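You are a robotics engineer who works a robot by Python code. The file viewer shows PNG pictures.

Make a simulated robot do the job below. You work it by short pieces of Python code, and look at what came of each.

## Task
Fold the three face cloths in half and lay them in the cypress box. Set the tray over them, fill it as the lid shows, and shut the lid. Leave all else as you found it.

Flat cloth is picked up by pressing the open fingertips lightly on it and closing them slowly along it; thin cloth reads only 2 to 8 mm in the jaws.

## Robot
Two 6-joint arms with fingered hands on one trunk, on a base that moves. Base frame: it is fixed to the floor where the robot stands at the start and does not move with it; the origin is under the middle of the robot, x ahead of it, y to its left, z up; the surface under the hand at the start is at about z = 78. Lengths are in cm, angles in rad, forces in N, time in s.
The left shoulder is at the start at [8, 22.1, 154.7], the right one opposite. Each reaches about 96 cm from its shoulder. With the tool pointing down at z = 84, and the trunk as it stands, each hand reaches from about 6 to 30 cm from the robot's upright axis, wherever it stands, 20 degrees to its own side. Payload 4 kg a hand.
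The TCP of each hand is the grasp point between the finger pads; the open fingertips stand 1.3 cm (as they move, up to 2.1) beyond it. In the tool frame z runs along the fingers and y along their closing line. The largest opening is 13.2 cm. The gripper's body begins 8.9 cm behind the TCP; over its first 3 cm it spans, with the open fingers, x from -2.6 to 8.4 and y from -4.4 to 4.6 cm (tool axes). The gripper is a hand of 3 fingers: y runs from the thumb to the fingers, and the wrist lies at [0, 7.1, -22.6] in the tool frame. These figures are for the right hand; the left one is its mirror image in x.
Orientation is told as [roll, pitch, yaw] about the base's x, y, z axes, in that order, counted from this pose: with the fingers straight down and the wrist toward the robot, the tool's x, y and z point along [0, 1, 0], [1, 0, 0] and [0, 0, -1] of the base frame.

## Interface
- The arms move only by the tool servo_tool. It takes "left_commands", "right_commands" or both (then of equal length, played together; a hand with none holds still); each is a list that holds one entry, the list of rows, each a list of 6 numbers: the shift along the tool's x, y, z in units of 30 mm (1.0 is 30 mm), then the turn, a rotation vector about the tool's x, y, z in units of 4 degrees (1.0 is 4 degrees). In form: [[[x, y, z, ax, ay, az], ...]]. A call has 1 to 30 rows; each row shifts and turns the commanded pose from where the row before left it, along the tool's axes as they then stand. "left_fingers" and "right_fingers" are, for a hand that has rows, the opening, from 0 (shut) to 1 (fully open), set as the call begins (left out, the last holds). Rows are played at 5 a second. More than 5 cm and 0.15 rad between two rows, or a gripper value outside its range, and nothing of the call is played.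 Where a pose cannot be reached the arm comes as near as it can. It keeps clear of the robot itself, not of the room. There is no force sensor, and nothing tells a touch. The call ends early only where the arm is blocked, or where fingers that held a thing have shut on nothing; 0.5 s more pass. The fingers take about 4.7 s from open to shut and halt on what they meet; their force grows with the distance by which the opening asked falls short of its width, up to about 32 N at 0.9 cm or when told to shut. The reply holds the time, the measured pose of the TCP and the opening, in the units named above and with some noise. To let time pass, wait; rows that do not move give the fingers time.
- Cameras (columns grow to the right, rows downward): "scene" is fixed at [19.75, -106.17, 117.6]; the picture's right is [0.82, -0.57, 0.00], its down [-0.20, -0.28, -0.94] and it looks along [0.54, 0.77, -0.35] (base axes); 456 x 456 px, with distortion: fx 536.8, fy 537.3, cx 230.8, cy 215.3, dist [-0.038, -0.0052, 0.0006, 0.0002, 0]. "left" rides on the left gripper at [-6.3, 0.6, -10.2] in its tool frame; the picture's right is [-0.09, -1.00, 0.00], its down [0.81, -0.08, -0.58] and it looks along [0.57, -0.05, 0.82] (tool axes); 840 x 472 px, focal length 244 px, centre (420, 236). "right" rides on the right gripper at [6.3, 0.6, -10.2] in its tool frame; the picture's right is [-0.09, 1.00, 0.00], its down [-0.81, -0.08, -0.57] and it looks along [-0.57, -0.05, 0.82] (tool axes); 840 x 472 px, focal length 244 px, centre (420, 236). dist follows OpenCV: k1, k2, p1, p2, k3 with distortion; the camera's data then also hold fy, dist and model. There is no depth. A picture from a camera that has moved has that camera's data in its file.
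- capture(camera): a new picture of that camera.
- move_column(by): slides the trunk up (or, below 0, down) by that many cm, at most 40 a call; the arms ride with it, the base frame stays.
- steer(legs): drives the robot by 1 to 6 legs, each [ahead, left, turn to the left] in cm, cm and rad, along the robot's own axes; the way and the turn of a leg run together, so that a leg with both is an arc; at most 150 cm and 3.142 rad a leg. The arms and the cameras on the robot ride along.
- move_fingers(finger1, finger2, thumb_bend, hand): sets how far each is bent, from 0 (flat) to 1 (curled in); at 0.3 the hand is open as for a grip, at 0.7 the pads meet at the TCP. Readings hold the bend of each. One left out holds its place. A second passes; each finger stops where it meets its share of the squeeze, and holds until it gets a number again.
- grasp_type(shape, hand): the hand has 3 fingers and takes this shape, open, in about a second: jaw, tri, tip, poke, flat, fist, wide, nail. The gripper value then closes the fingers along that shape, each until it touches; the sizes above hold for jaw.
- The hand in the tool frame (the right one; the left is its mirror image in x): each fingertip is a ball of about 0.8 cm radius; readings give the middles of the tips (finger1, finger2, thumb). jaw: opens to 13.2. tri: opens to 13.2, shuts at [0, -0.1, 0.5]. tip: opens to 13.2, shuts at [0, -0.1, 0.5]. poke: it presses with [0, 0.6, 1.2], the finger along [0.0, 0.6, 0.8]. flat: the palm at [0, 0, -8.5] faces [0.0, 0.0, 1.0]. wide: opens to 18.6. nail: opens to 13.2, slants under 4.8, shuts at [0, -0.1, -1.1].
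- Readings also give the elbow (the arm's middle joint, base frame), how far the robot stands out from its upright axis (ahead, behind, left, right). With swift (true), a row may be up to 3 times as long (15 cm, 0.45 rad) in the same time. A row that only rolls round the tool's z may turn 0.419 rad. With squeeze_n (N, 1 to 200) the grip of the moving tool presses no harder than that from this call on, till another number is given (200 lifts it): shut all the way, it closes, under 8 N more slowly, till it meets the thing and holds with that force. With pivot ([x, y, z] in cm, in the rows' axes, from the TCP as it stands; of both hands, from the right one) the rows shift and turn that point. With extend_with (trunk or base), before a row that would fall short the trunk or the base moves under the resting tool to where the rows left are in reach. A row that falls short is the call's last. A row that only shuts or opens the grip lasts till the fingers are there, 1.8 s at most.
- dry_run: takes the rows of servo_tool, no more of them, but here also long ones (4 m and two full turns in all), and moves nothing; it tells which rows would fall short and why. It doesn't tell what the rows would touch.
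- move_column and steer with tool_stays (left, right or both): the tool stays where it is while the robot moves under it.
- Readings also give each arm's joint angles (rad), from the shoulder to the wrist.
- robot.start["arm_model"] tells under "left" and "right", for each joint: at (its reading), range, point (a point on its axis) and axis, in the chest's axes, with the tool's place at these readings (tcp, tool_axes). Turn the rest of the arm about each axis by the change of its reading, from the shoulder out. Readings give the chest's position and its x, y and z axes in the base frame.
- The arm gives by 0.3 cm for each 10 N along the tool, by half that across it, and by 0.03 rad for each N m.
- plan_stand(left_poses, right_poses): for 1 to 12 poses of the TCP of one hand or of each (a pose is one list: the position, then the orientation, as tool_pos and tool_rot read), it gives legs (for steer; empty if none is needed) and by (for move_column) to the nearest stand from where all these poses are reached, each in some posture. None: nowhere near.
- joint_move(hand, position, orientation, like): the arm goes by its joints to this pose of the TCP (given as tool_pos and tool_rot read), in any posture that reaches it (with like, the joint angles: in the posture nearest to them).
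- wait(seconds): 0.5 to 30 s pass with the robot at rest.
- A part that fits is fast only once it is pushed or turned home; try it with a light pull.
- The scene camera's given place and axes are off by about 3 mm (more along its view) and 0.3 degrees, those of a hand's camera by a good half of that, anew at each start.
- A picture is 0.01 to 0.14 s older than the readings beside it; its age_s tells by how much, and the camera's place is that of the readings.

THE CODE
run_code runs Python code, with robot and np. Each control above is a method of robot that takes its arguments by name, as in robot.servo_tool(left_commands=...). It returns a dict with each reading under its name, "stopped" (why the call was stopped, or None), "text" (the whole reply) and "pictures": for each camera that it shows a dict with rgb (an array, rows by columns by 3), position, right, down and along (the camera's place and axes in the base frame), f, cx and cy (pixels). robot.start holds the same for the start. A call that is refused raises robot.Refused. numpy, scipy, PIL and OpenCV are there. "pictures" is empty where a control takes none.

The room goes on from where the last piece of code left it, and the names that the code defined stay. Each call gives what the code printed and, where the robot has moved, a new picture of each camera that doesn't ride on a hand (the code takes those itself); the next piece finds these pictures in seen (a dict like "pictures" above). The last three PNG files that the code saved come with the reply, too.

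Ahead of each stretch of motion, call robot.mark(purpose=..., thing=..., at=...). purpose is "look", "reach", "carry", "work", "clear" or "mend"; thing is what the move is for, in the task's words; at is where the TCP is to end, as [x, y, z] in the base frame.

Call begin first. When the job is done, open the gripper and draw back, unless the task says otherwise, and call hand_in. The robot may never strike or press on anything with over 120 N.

Request:
begin()

```text
The code runs in /workdir/runs/start0.
t: 0.0
left_tool_pos: [48.83, -5.72, 90.1]
left_tool_rot: [0.0, 0.0, 0.0]
left_finger_gap: 13.2
left_shape: jaw
left_bend: [0.3, 0.3, 0.3]
left_fingertips: [[-1.25, 7.33, 0.51], [1.16, 7.35, 0.56], [-0.03, -7.57, 0.42]]
left_joint angles: [-0.525, 0.546, 0.0, 0.787, 0.353, -1.937, 0.55]
left_elbow: [27.6, 10.7, 124.6]
right_tool_pos: [43.0, -55.79, 92.77]
right_tool_rot: [0.0, 0.0, 0.0]
right_finger_gap: 13.2
right_shape: jaw
right_bend: [0.3, 0.3, 0.3]
right_fingertips: [[1.2, 7.41, 0.57], [-1.21, 7.48, 0.48], [0.01, -7.52, 0.33]]
right_joint angles: [0.677, 0.456, 0.0, 1.019, -0.459, -2.007, -0.757]
right_elbow: [23.5, -34.5, 122.6]
trunk travel left (down, up): [-79.9, 4.1]
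robot x, y, heading: [0.02, 0.06, 0.003]
stands out: [62.0, 29.0, 32.0, 61.0]
chest position: [0.41, -0.25, 154.64]
chest axes: [[1.0, 0.0, -0.0027], [0.0, 1.0, 0.0016], [0.0027, -0.0016, 1.0]]
at 0 s; pictures: scene
```

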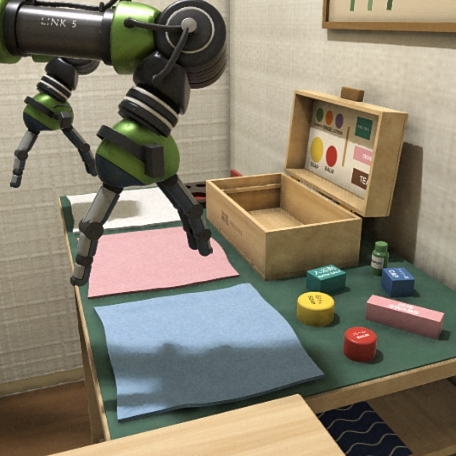

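```python
import numpy as np, cv2, json
from PIL import Image
print(robot.start.keys())
print(robot.start['arm_model'])
print({k:(v if k!='rgb' else v.shape) for k,v in robot.start['pictures']['scene'].items()})
def save(p,name,s=1,crop=None):
    im=p['rgb'] if isinstance(p,dict) else p
    if crop is not None:
        im=im[crop[1]:crop[3],crop[0]:crop[2]]
    if s!=1: im=cv2.resize(im,None,fx=s,fy=s,interpolation=cv2.INTER_CUBIC)
    Image.fromarray(im).save(name)
r=robot.capture(camera='left'); L0=r['pictures']['left']
r=robot.capture(camera='right'); R0=r['pictures']['right']
r=robot.capture(camera='scene'); S0=r['pictures']['scene']
print(r['text'])
print({k:(v if k!='rgb' else v.shape) for k,v in L0.items()})
save(L0,'L0.png',2);save(R0,'R0.png',2);save(S0,'S0.png',3)
```

```text
dict_keys(['stopped', 'text', 't', 'left_tool_pos', 'left_tool_rot', 'left_finger_gap', 'left_shape', 'left_bend', 'left_fingertips', 'left_joint angles', 'left_elbow', 'right_tool_pos', 'right_tool_rot', 'right_finger_gap', 'right_shape', 'right_bend', 'right_fingertips', 'right_joint angles', 'right_elbow', 'trunk travel left (down, up)', 'robot x, y, heading', 'stands out', 'chest position', 'chest axes', 'pictures', 'arm_model'])
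{'left': {'at': [-0.52587, 0.54594, 0.0, 0.78679, 0.35256, -1.93662, 0.54926], 'range': [[-1.8675, 1.8675], [-1.15192, 2.16421], [0.0, 0.0], [0.03491, 2.56563], [-2.86234, 2.86234], [-2.00713, 2.00713], [-3.00197, 3.00197]], 'point': [[7.56, 22.35, 10.36], [7.59, 22.33, 0.0], [12.66, 19.39, -9.6], [27.31, 10.88, -30.01], [35.75, 5.98, -36.25], [55.31, -5.37, -41.66], [50.84, -5.39, -47.04]], 'axis': [[-0.0027, 0.0016, 1.0], [-0.502, -0.8649, 0.0001], [0.0, 0.0, 0.0], [-0.502, -0.8649, 0.0001], [-0.8411, 0.4882, 0.2328], [-0.4016, -0.852, 0.3359], [0.6392, 0.002, 0.769]], 'slides': [False, False, False, False, False, False, False], 'tcp': [48.35, -5.43, -64.25], 'tool_axes': [[0.0001, 1.0, -0.0026], [1.0, 0.0, 0.0047], [0.0047, -0.0026, -1.0]]}, 'right': {'at': [0.67632, 0.45518, 0.0, 1.01892, -0.45972, -2.00748, -0.75782], 'range': [[-1.8675, 1.8675], [-1.15192, 2.16421], [0.0, 0.0], [0.03491, 2.56563], [-2.86234, 2.86234], [-2.00713, 2.00713], [-3.00197, 3.00197]], 'point': [[7.56, -21.81, 10.43], [7.59, -21.83, 0.07], [11.47, -24.94, -10.02], [23.19, -34.34, -31.88], [31.41, -40.93, -36.68], [49.47, -55.43, -38.86], [44.99, -55.44, -44.24]], 'axis': [[0.0027, -0.0016, -1.0], [-0.626, -0.7799, -0.0004], [0.0, 0.0, 0.0], [-0.626, -0.7799, -0.0004], [0.7765, -0.6232, -0.0935], [-0.5287, -0.725, 0.4414], [-0.6391, -0.0022, -0.7692]], 'slides': [False, False, False, False, False, False, False], 'tcp': [42.51, -55.49, -61.45], 'tool_axes': [[0.0001, 1.0, -0.0029], [1.0, -0.0001, 0.0049], [0.0049, -0.0029, -1.0]]}}
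{'position': array([  19.75, -106.17,  117.6 ]), 'right': array([ 0.8191, -0.5736,  0.    ]), 'down': array([-0.198 , -0.2828, -0.9385]), 'along': array([ 0.5384,  0.7688, -0.3452]), 'f': 536.8, 'cx': 230.8, 'cy': 215.3, 'fy': 537.3, 'dist': array([-0.038 , -0.0052,  0.0006,  0.0002,  0.    ]), 'model': 'radial', 'age_s': 0.025, 'rgb': (456, 456, 3)}
taken
{'position': array([ 49.43, -12.04, 100.3 ]), 'right': array([-9.957e-01, -9.260e-02,  2.000e-04]), 'down': array([-0.0756,  0.8148,  0.5748]), 'along': array([-0.0533,  0.5723, -0.8184]), 'f': 243.6, 'cx': 420.0, 'cy': 236.0, 'age_s': 0.03, 'rgb': (472, 840, 3)}
at 0 s; pictures: L0.png, R0.png, S0.png
```

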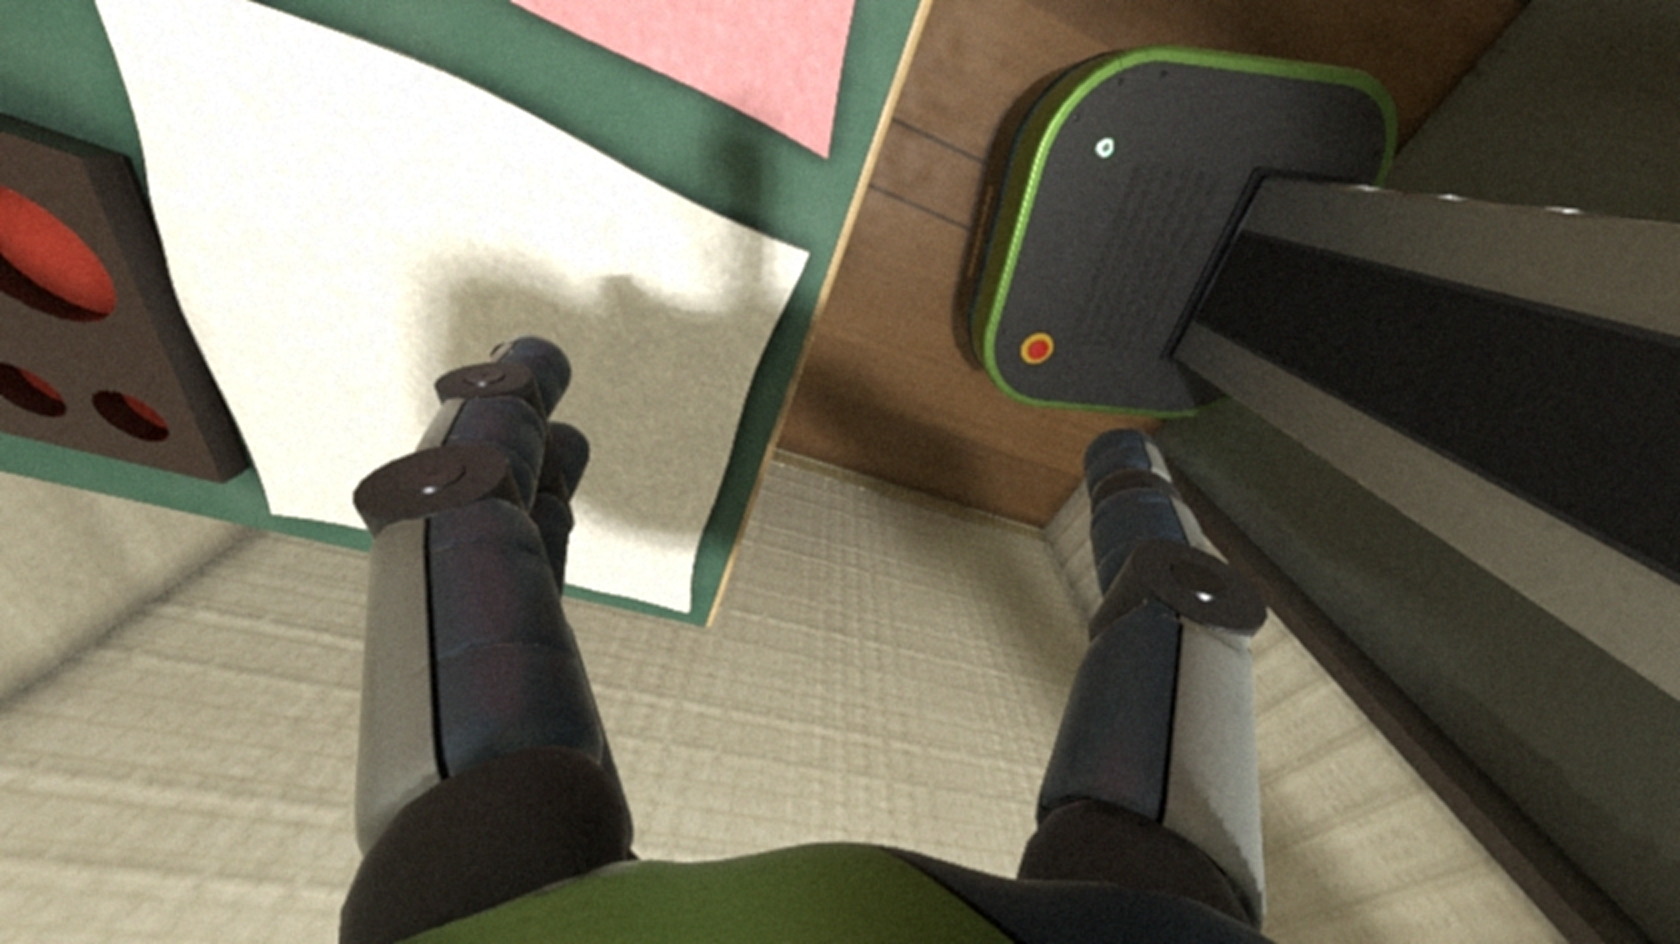

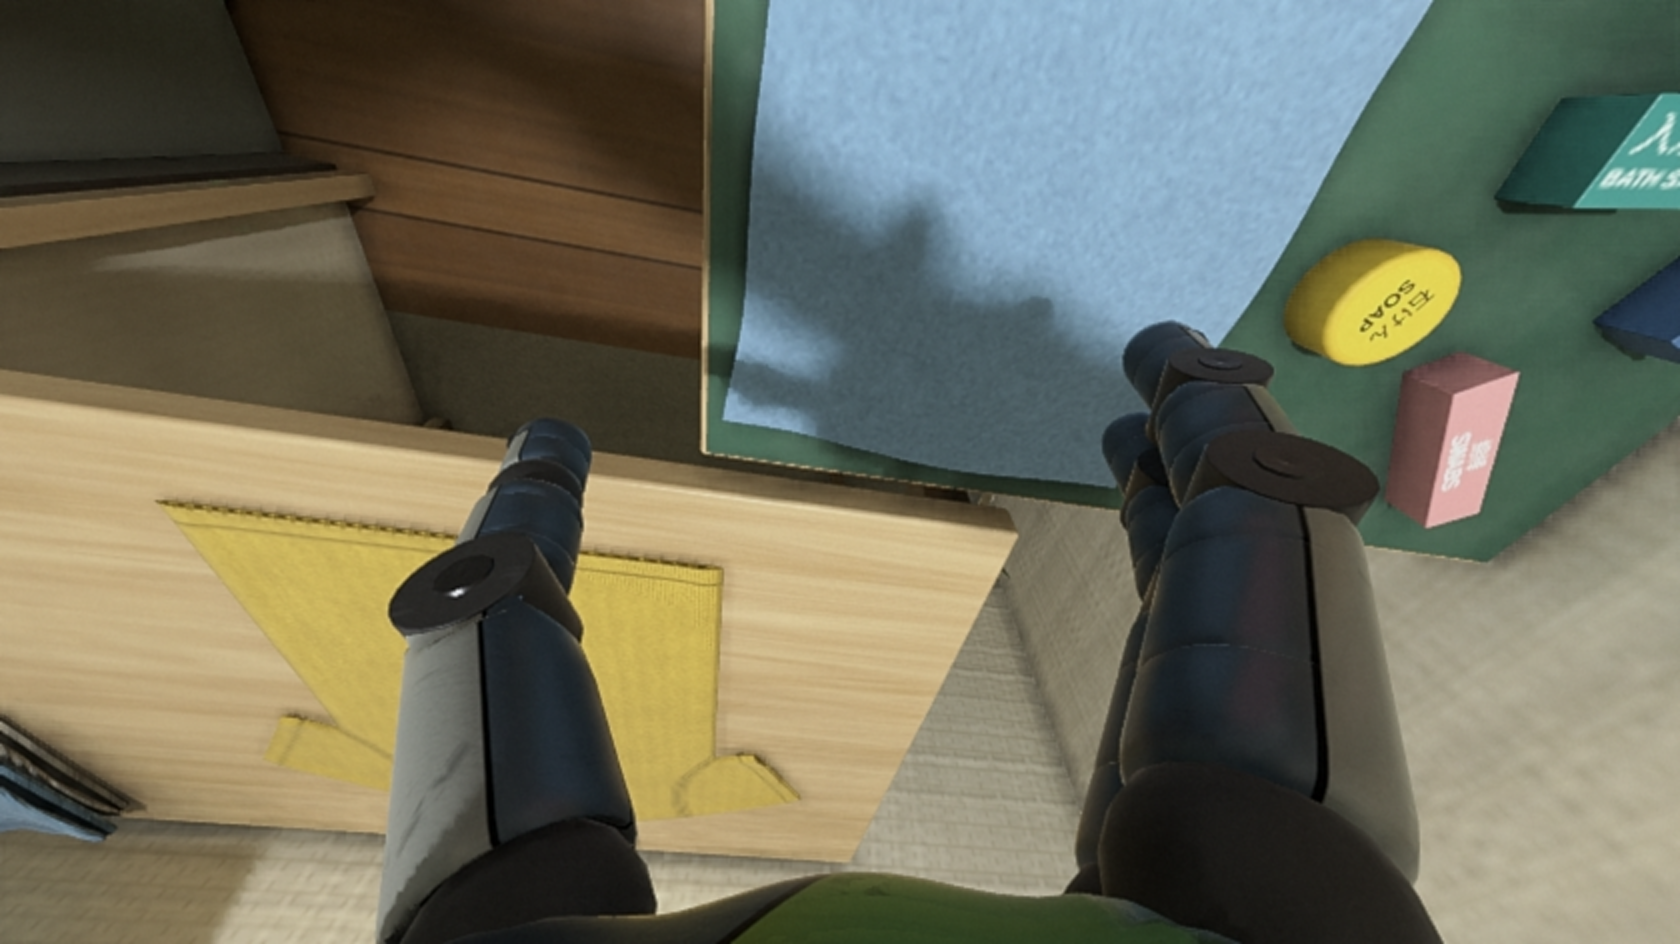

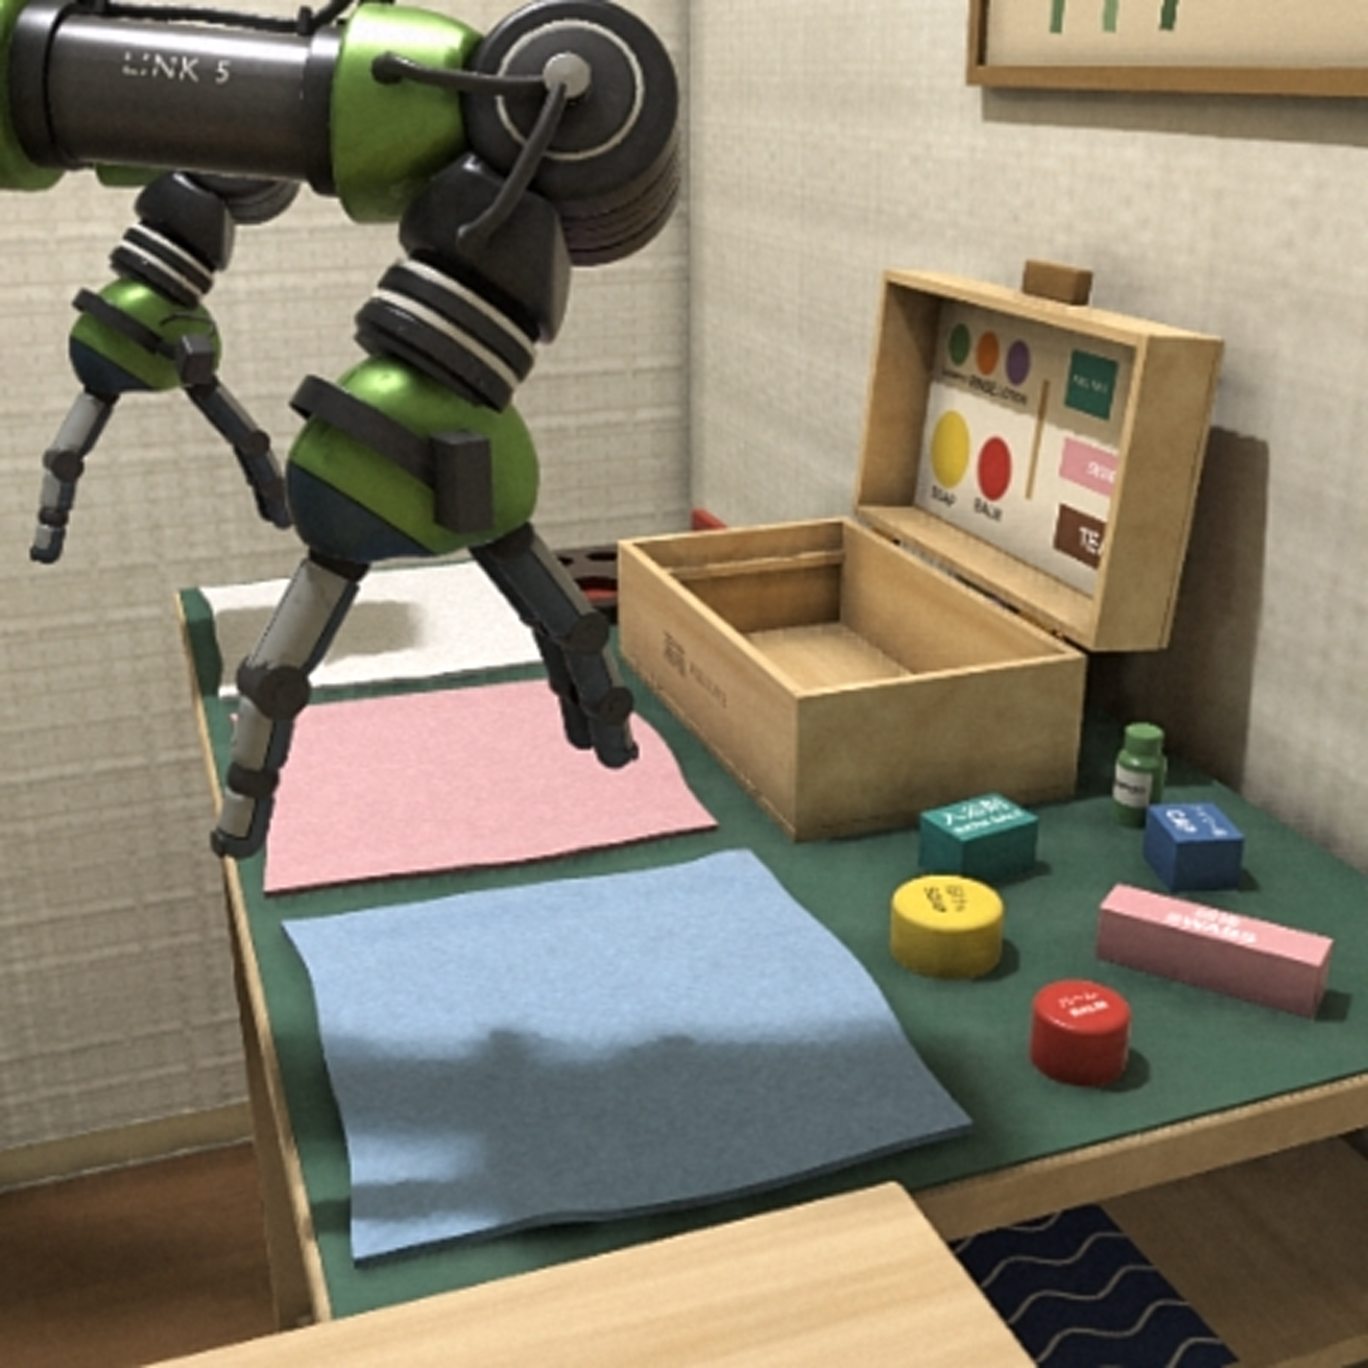

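```python
def ray(p,u,v):
    u=np.atleast_1d(np.array(u,float));v=np.atleast_1d(np.array(v,float))
    fy=p.get('fy',p['f'])
    if 'dist' in p and p['dist'] is not None:
        K=np.array([[p['f'],0,p['cx']],[0,fy,p['cy']],[0,0,1]])
        xy=cv2.undistortPoints(np.stack([u,v],1)[:,None,:],K,np.array(p['dist']))[:,0,:]
        x,y=xy[:,0],xy[:,1]
    else:
        x=(u-p['cx'])/p['f'];y=(v-p['cy'])/fy
    d=x[:,None]*p['right']+y[:,None]*p['down']+p['along']
    return d/np.linalg.norm(d,axis=1,keepdims=True)
def bp(p,u,v,z=78.):
    d=ray(p,u,v); t=(z-p['position'][2])/d[:,2]
    return np.squeeze(p['position']+t[:,None]*d)
def proj(p,X):
    X=np.atleast_2d(np.array(X,float))-p['position']
    zc=X@p['along']; x=X@p['right']/zc; y=X@p['down']/zc
    if 'dist' in p and p['dist'] is not None:
        k1,k2,p1,p2,k3=p['dist']; r2=x*x+y*y; k=1+k1*r2+k2*r2*r2+k3*r2**3
        x,y=x*k+2*p1*x*y+p2*(r2+2*x*x), y*k+p1*(r2+2*y*y)+2*p2*x*y
    u=x*p['f']+p['cx']; v=y*p.get('fy',p['f'])+p['cy']
    u[zc<=0]=-1e4
    return np.squeeze(np.stack([u,v],1))
def tri(*obs):
    A=np.zeros((3,3));b=np.zeros(3)
    for p,u,v in obs:
        d=ray(p,u,v)[0];M=np.eye(3)-np.outer(d,d);A+=M;b+=M@p['position']
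    X=np.linalg.solve(A,b)
    res=[np.linalg.norm(np.cross(ray(p,u,v)[0],X-p['position'])) for p,u,v in obs]
    return X.round(2),np.round(res,2)
def top(p,z=78.,xr=(30,110),yr=(-85,35),s=10,grid=5,name=None):
    # image: up=+x, left=+y
    H=int((xr[1]-xr[0])*s);W=int((yr[1]-yr[0])*s)
    xs=xr[1]-(np.arange(H)+.5)/s; ys=yr[1]-(np.arange(W)+.5)/s
    Xg,Yg=np.meshgrid(xs,ys,indexing='ij')
    uv=proj(p,np.stack([Xg.ravel(),Yg.ravel(),np.full(Xg.size,z)],1)).astype(np.float32)
    im=cv2.remap(p['rgb'],uv[:,0].reshape(H,W),uv[:,1].reshape(H,W),cv2.INTER_CUBIC)
    if grid:
        ov=im.copy()
        for x in np.arange(np.ceil(xr[0]/grid)*grid,xr[1],grid):
            r=int((xr[1]-x)*s);cv2.line(ov,(0,r),(W,r),(255,255,0),1)
        for y in np.arange(np.ceil(yr[0]/grid)*grid,yr[1],grid):
            c=int((yr[1]-y)*s);cv2.line(ov,(c,0),(c,H),(255,255,0),1)
        im=cv2.addWeighted(im,.7,ov,.3,0)
        for x in np.arange(np.ceil(xr[0]/grid)*grid,xr[1],grid):
            r=int((xr[1]-x)*s);cv2.putText(im,'%g'%x,(2,r-2),0,.45,(255,0,255),1)
        for y in np.arange(np.ceil(yr[0]/grid)*grid,yr[1],grid):
            c=int((yr[1]-y)*s);cv2.putText(im,'%g'%y,(c+2,12),0,.45,(255,0,255),1)
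    if name: Image.fromarray(im).save(name)
    return im
top(S0,name='a.png',s=12);top(L0,name='b.png',s=12);top(R0,name='c.png',s=12)
```

```text
at 0 s; pictures: a.png, b.png, c.png
```

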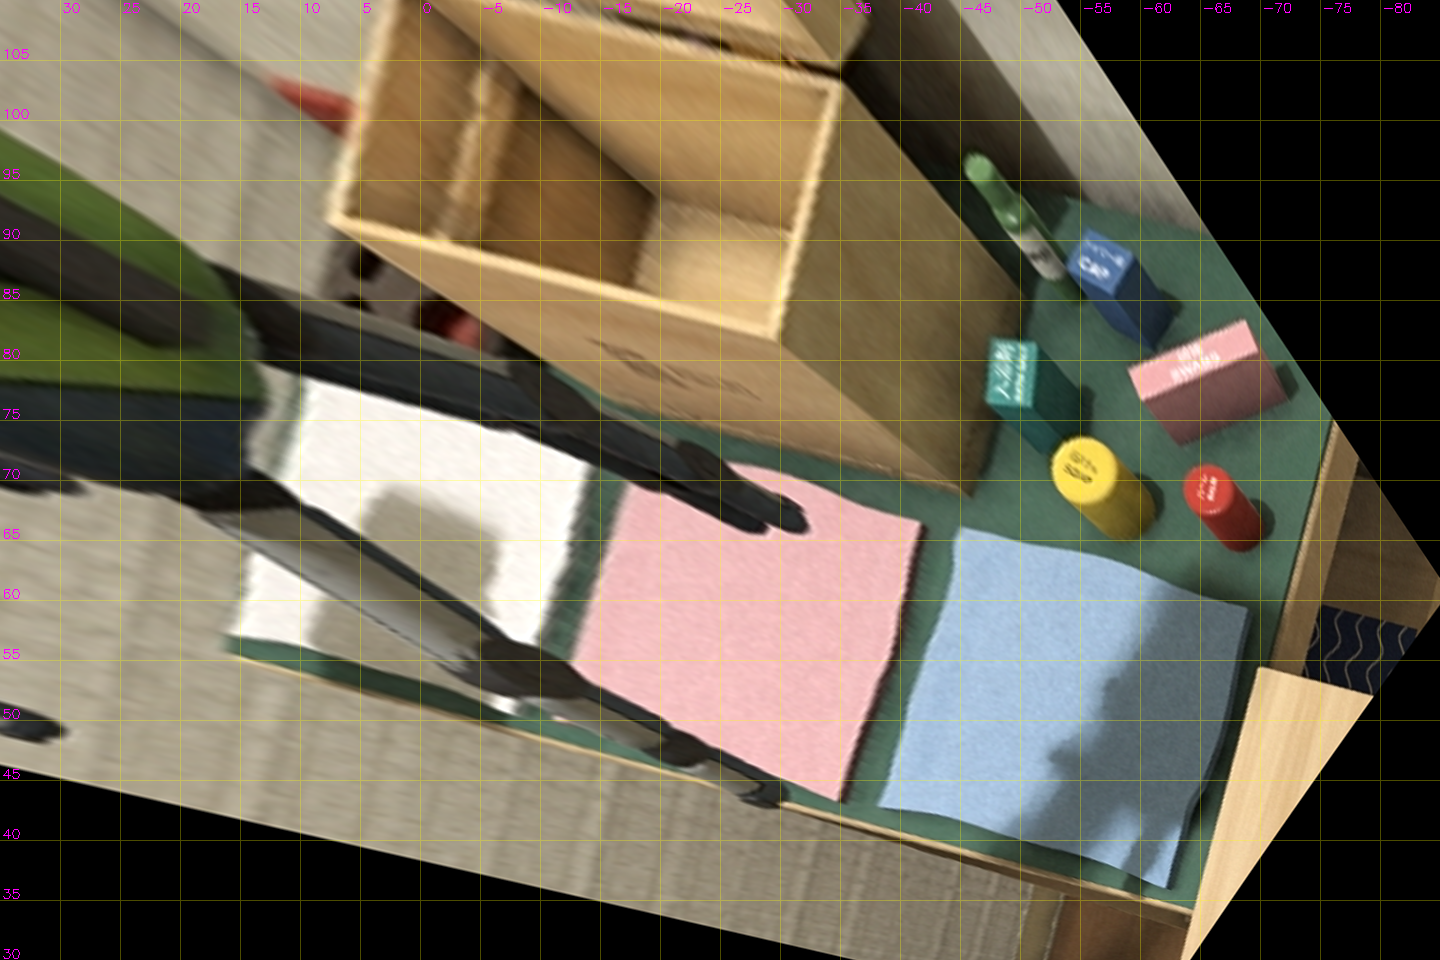

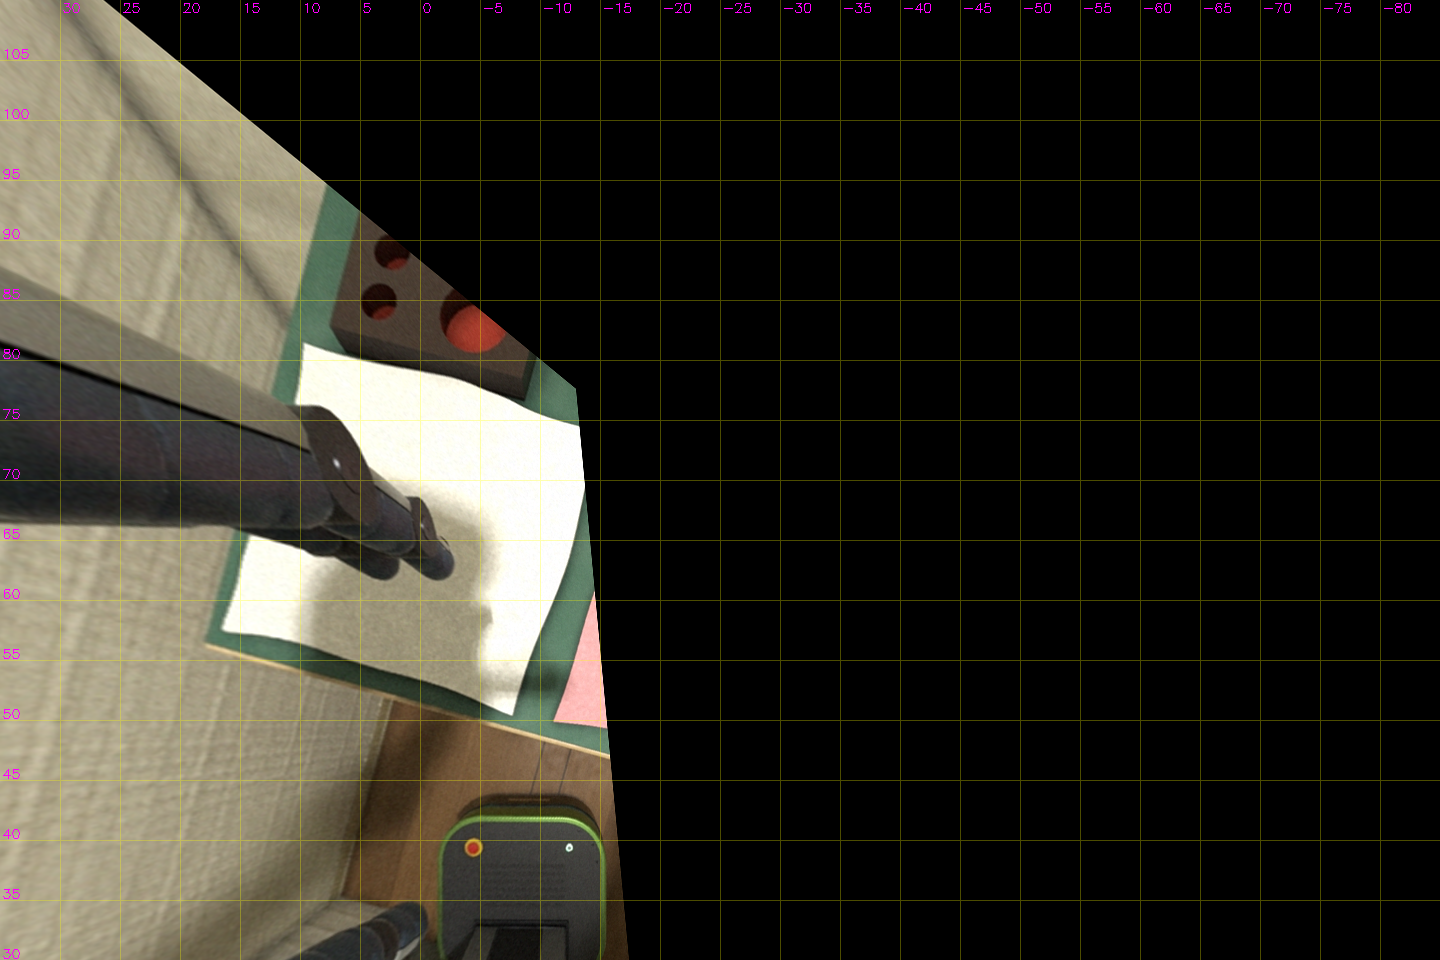

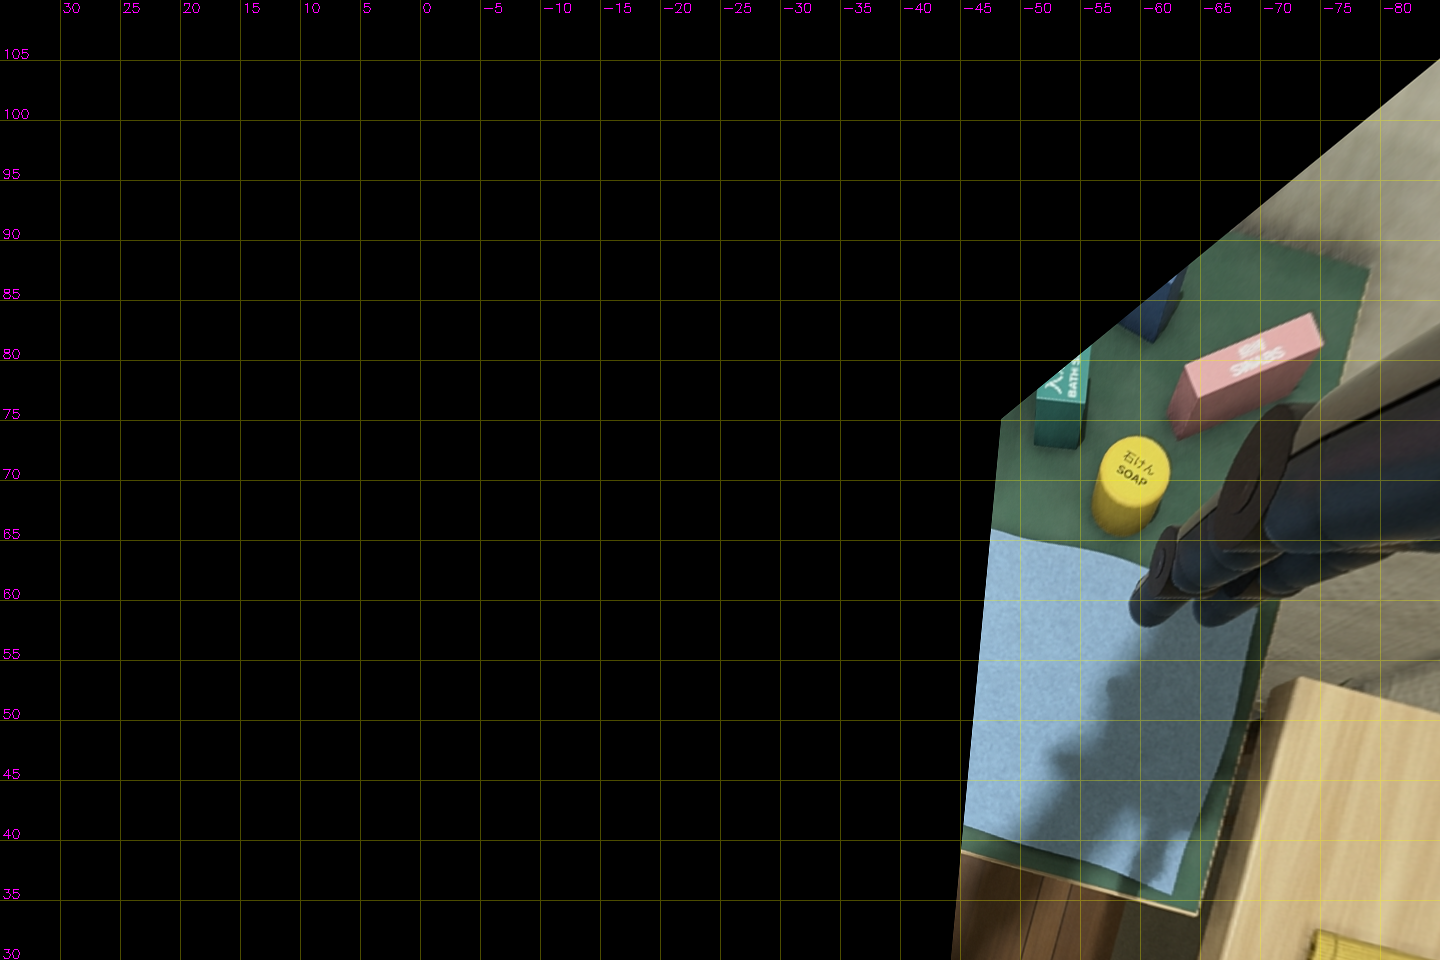

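```python
def cap(c,n=1):
    ps=[robot.capture(camera=c)['pictures'][c] for i in range(n)]
    p=dict(ps[-1]); 
    if n>1:
        p['rgb']=np.clip(np.mean([q['rgb'].astype(float) for q in ps],0)+.5,0,255).astype(np.uint8)
        for k in ['position','right','down','along']: p[k]=np.mean([q[k] for q in ps],0)
    return p
S0=cap('scene',8)
save(S0,'a.png',8,(275,80,420,225))
save(S0,'b.png',7,(170,155,380,300))
save(S0,'c.png',7,(280,230,456,400))
```

```text
at 0 s; pictures: a.png, b.png, c.png
```

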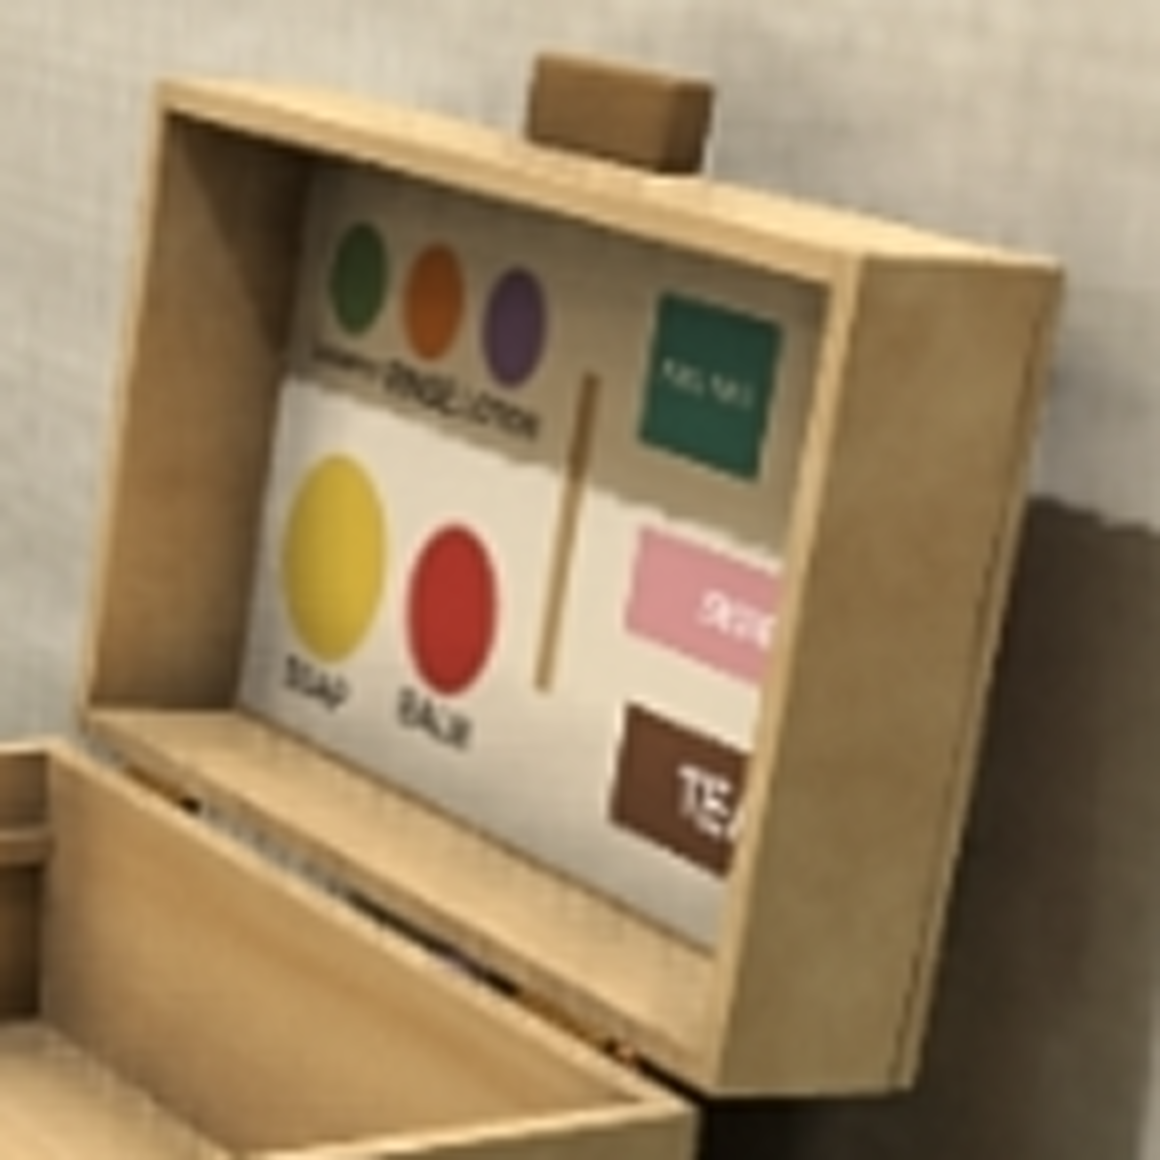

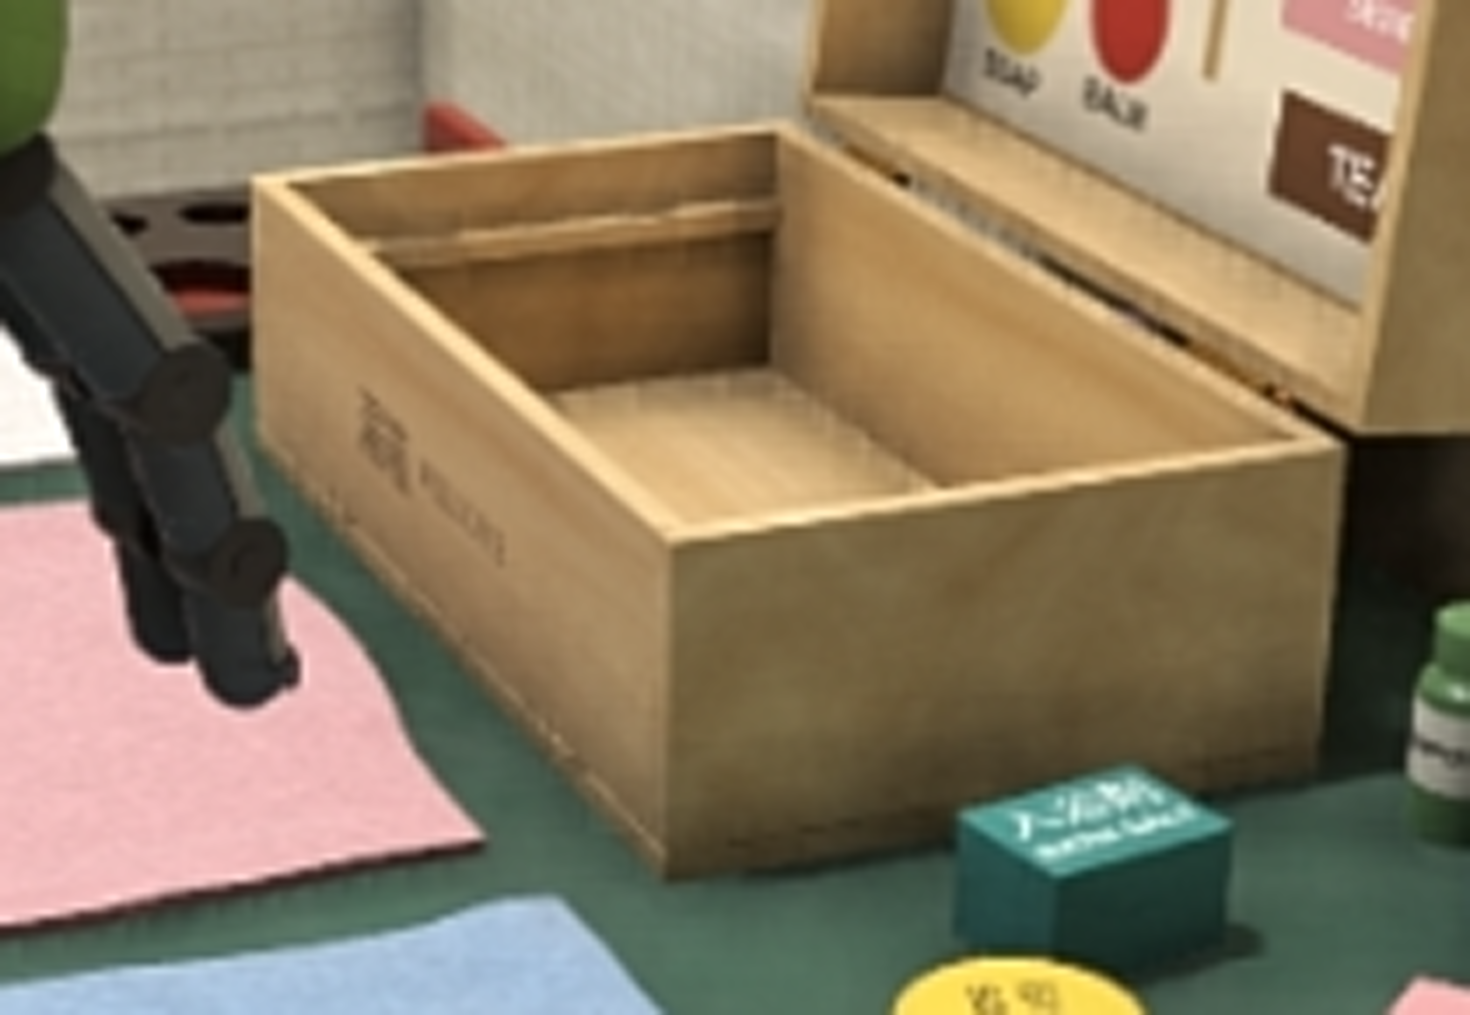

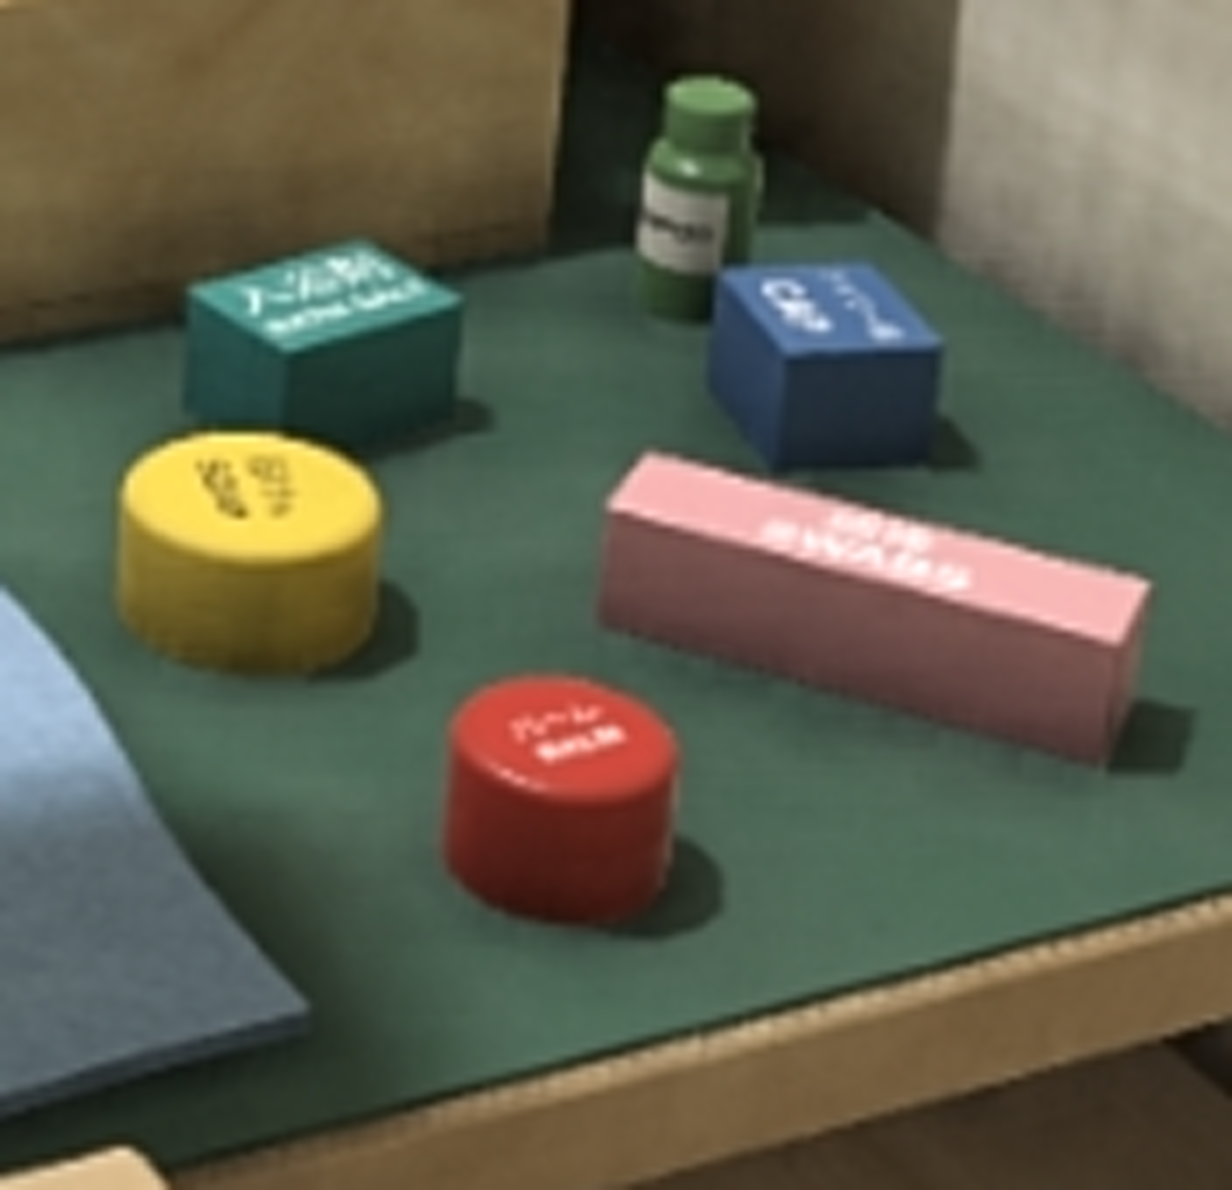

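```python
from scipy.optimize import least_squares
from scipy.spatial.transform import Rotation as Rot
L0=cap('left',4);R0=cap('right',4)
# table corner checks
print('table FR corner',bp(R0,703/2,454/2),'FL',bp(L0,709/2,626/2),bp(S0,179/3,592/3))
print(tri((L0,709/2,626/2),(S0,179/3,592/3)))
print('blue near right',tri((R0,723/2,419/2),(S0,355/3,1260/3)))
print('swab corner',tri((R0,1518/2,373/2),(S0,280+652/7,230+452/7)))
print('swab corner',tri((R0,1426/2,527/2),(S0,280+1120/7,230+645/7)))
print('swab bottom',tri((R0,1403/2,372/2),(S0,280+600/7,230+625/7)))
print('salt bottom',tri((R0,1497/2,199/2),(S0,280+287/7,230+480/7)))
print('salt top',tri((R0,1574/2,207/2),(S0,280+290/7,230+350/7)))
a=np.radians(-15.3)
def setT(a_):
    global TA,RT
    TA=a_;RT=np.array([[np.cos(a_),-np.sin(a_),0],[np.sin(a_),np.cos(a_),0],[0,0,1]])
setT(a)
def toT(X): return np.array(X,float)@RT
def toB(X): return np.array(X,float)@RT.T
def camT(p):
    q=dict(p)
    for k in ['position','right','down','along']: q[k]=toT(p[k])
    return q
ST=camT(S0)
# box fit
obs=[((0,0,0),(170+667/7,155+880/7)),((0,0,1),(170+670/7,155+546/7)),((1,0,1),(170+1343/7,155+444/7)),((1,0,0),(170+1316/7,155+768/7)),((0,1,1),(170+252/7,155+177/7)),((0,1,0),(170+257/7,155+445/7)),((1,1,1),(170+785/7,155+121/7))]
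def boxpt(x,c):
    u0,v0,D,W,H,an=x
    e1=np.array([np.cos(an),np.sin(an),0]);e2=np.array([-np.sin(an),np.cos(an),0])
    return np.array([u0,v0,78])+c[0]*D*e1+c[1]*W*e2+np.array([0,0,c[2]*H])
s=least_squares(lambda x:np.concatenate([proj(ST,boxpt(x,c))-np.array(uv) for c,uv in obs]),[78,-26,17,28,10,0]);print(s.x.round(3),s.fun.round(1))
top(ST,xr=(45,110),yr=(-58,38),s=15,name='a.png');top(camT(L0),xr=(45,110),yr=(-58,38),s=15,name='b.png')
```

```text
table FR corner [ 33.69904974 -64.89368411  78.        ] FL [56.10253962 17.89405514 78.        ] [55.4601952  15.29057066 78.        ]
(array([56.64, 19.72, 76.59]), array([0.12, 0.12]))
blue near right (array([ 35.74, -62.53,  78.29]), array([0.18, 0.18]))
swab corner (array([ 75.47, -62.23,  80.69]), array([0.16, 0.16]))
swab corner (array([ 76.86, -72.32,  80.72]), array([0.19, 0.19]))
swab bottom (array([ 73.2 , -63.19,  77.89]), array([0.15, 0.15]))
salt bottom (array([ 72.73, -54.8 ,  77.67]), array([0.28, 0.28]))
salt top (array([ 72.52, -54.75,  80.78]), array([0.18, 0.18]))
[ 7.8259e+01 -2.6382e+01  1.7349e+01  3.0443e+01  8.3560e+00  1.2000e-02] [-0.3  0.2  0.5 -0.4  0.   0.5 -0.3 -0.1 -0.2 -0.  -0.2 -0.1  0.3  0. ]
at 0 s; pictures: a.png, b.png
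```

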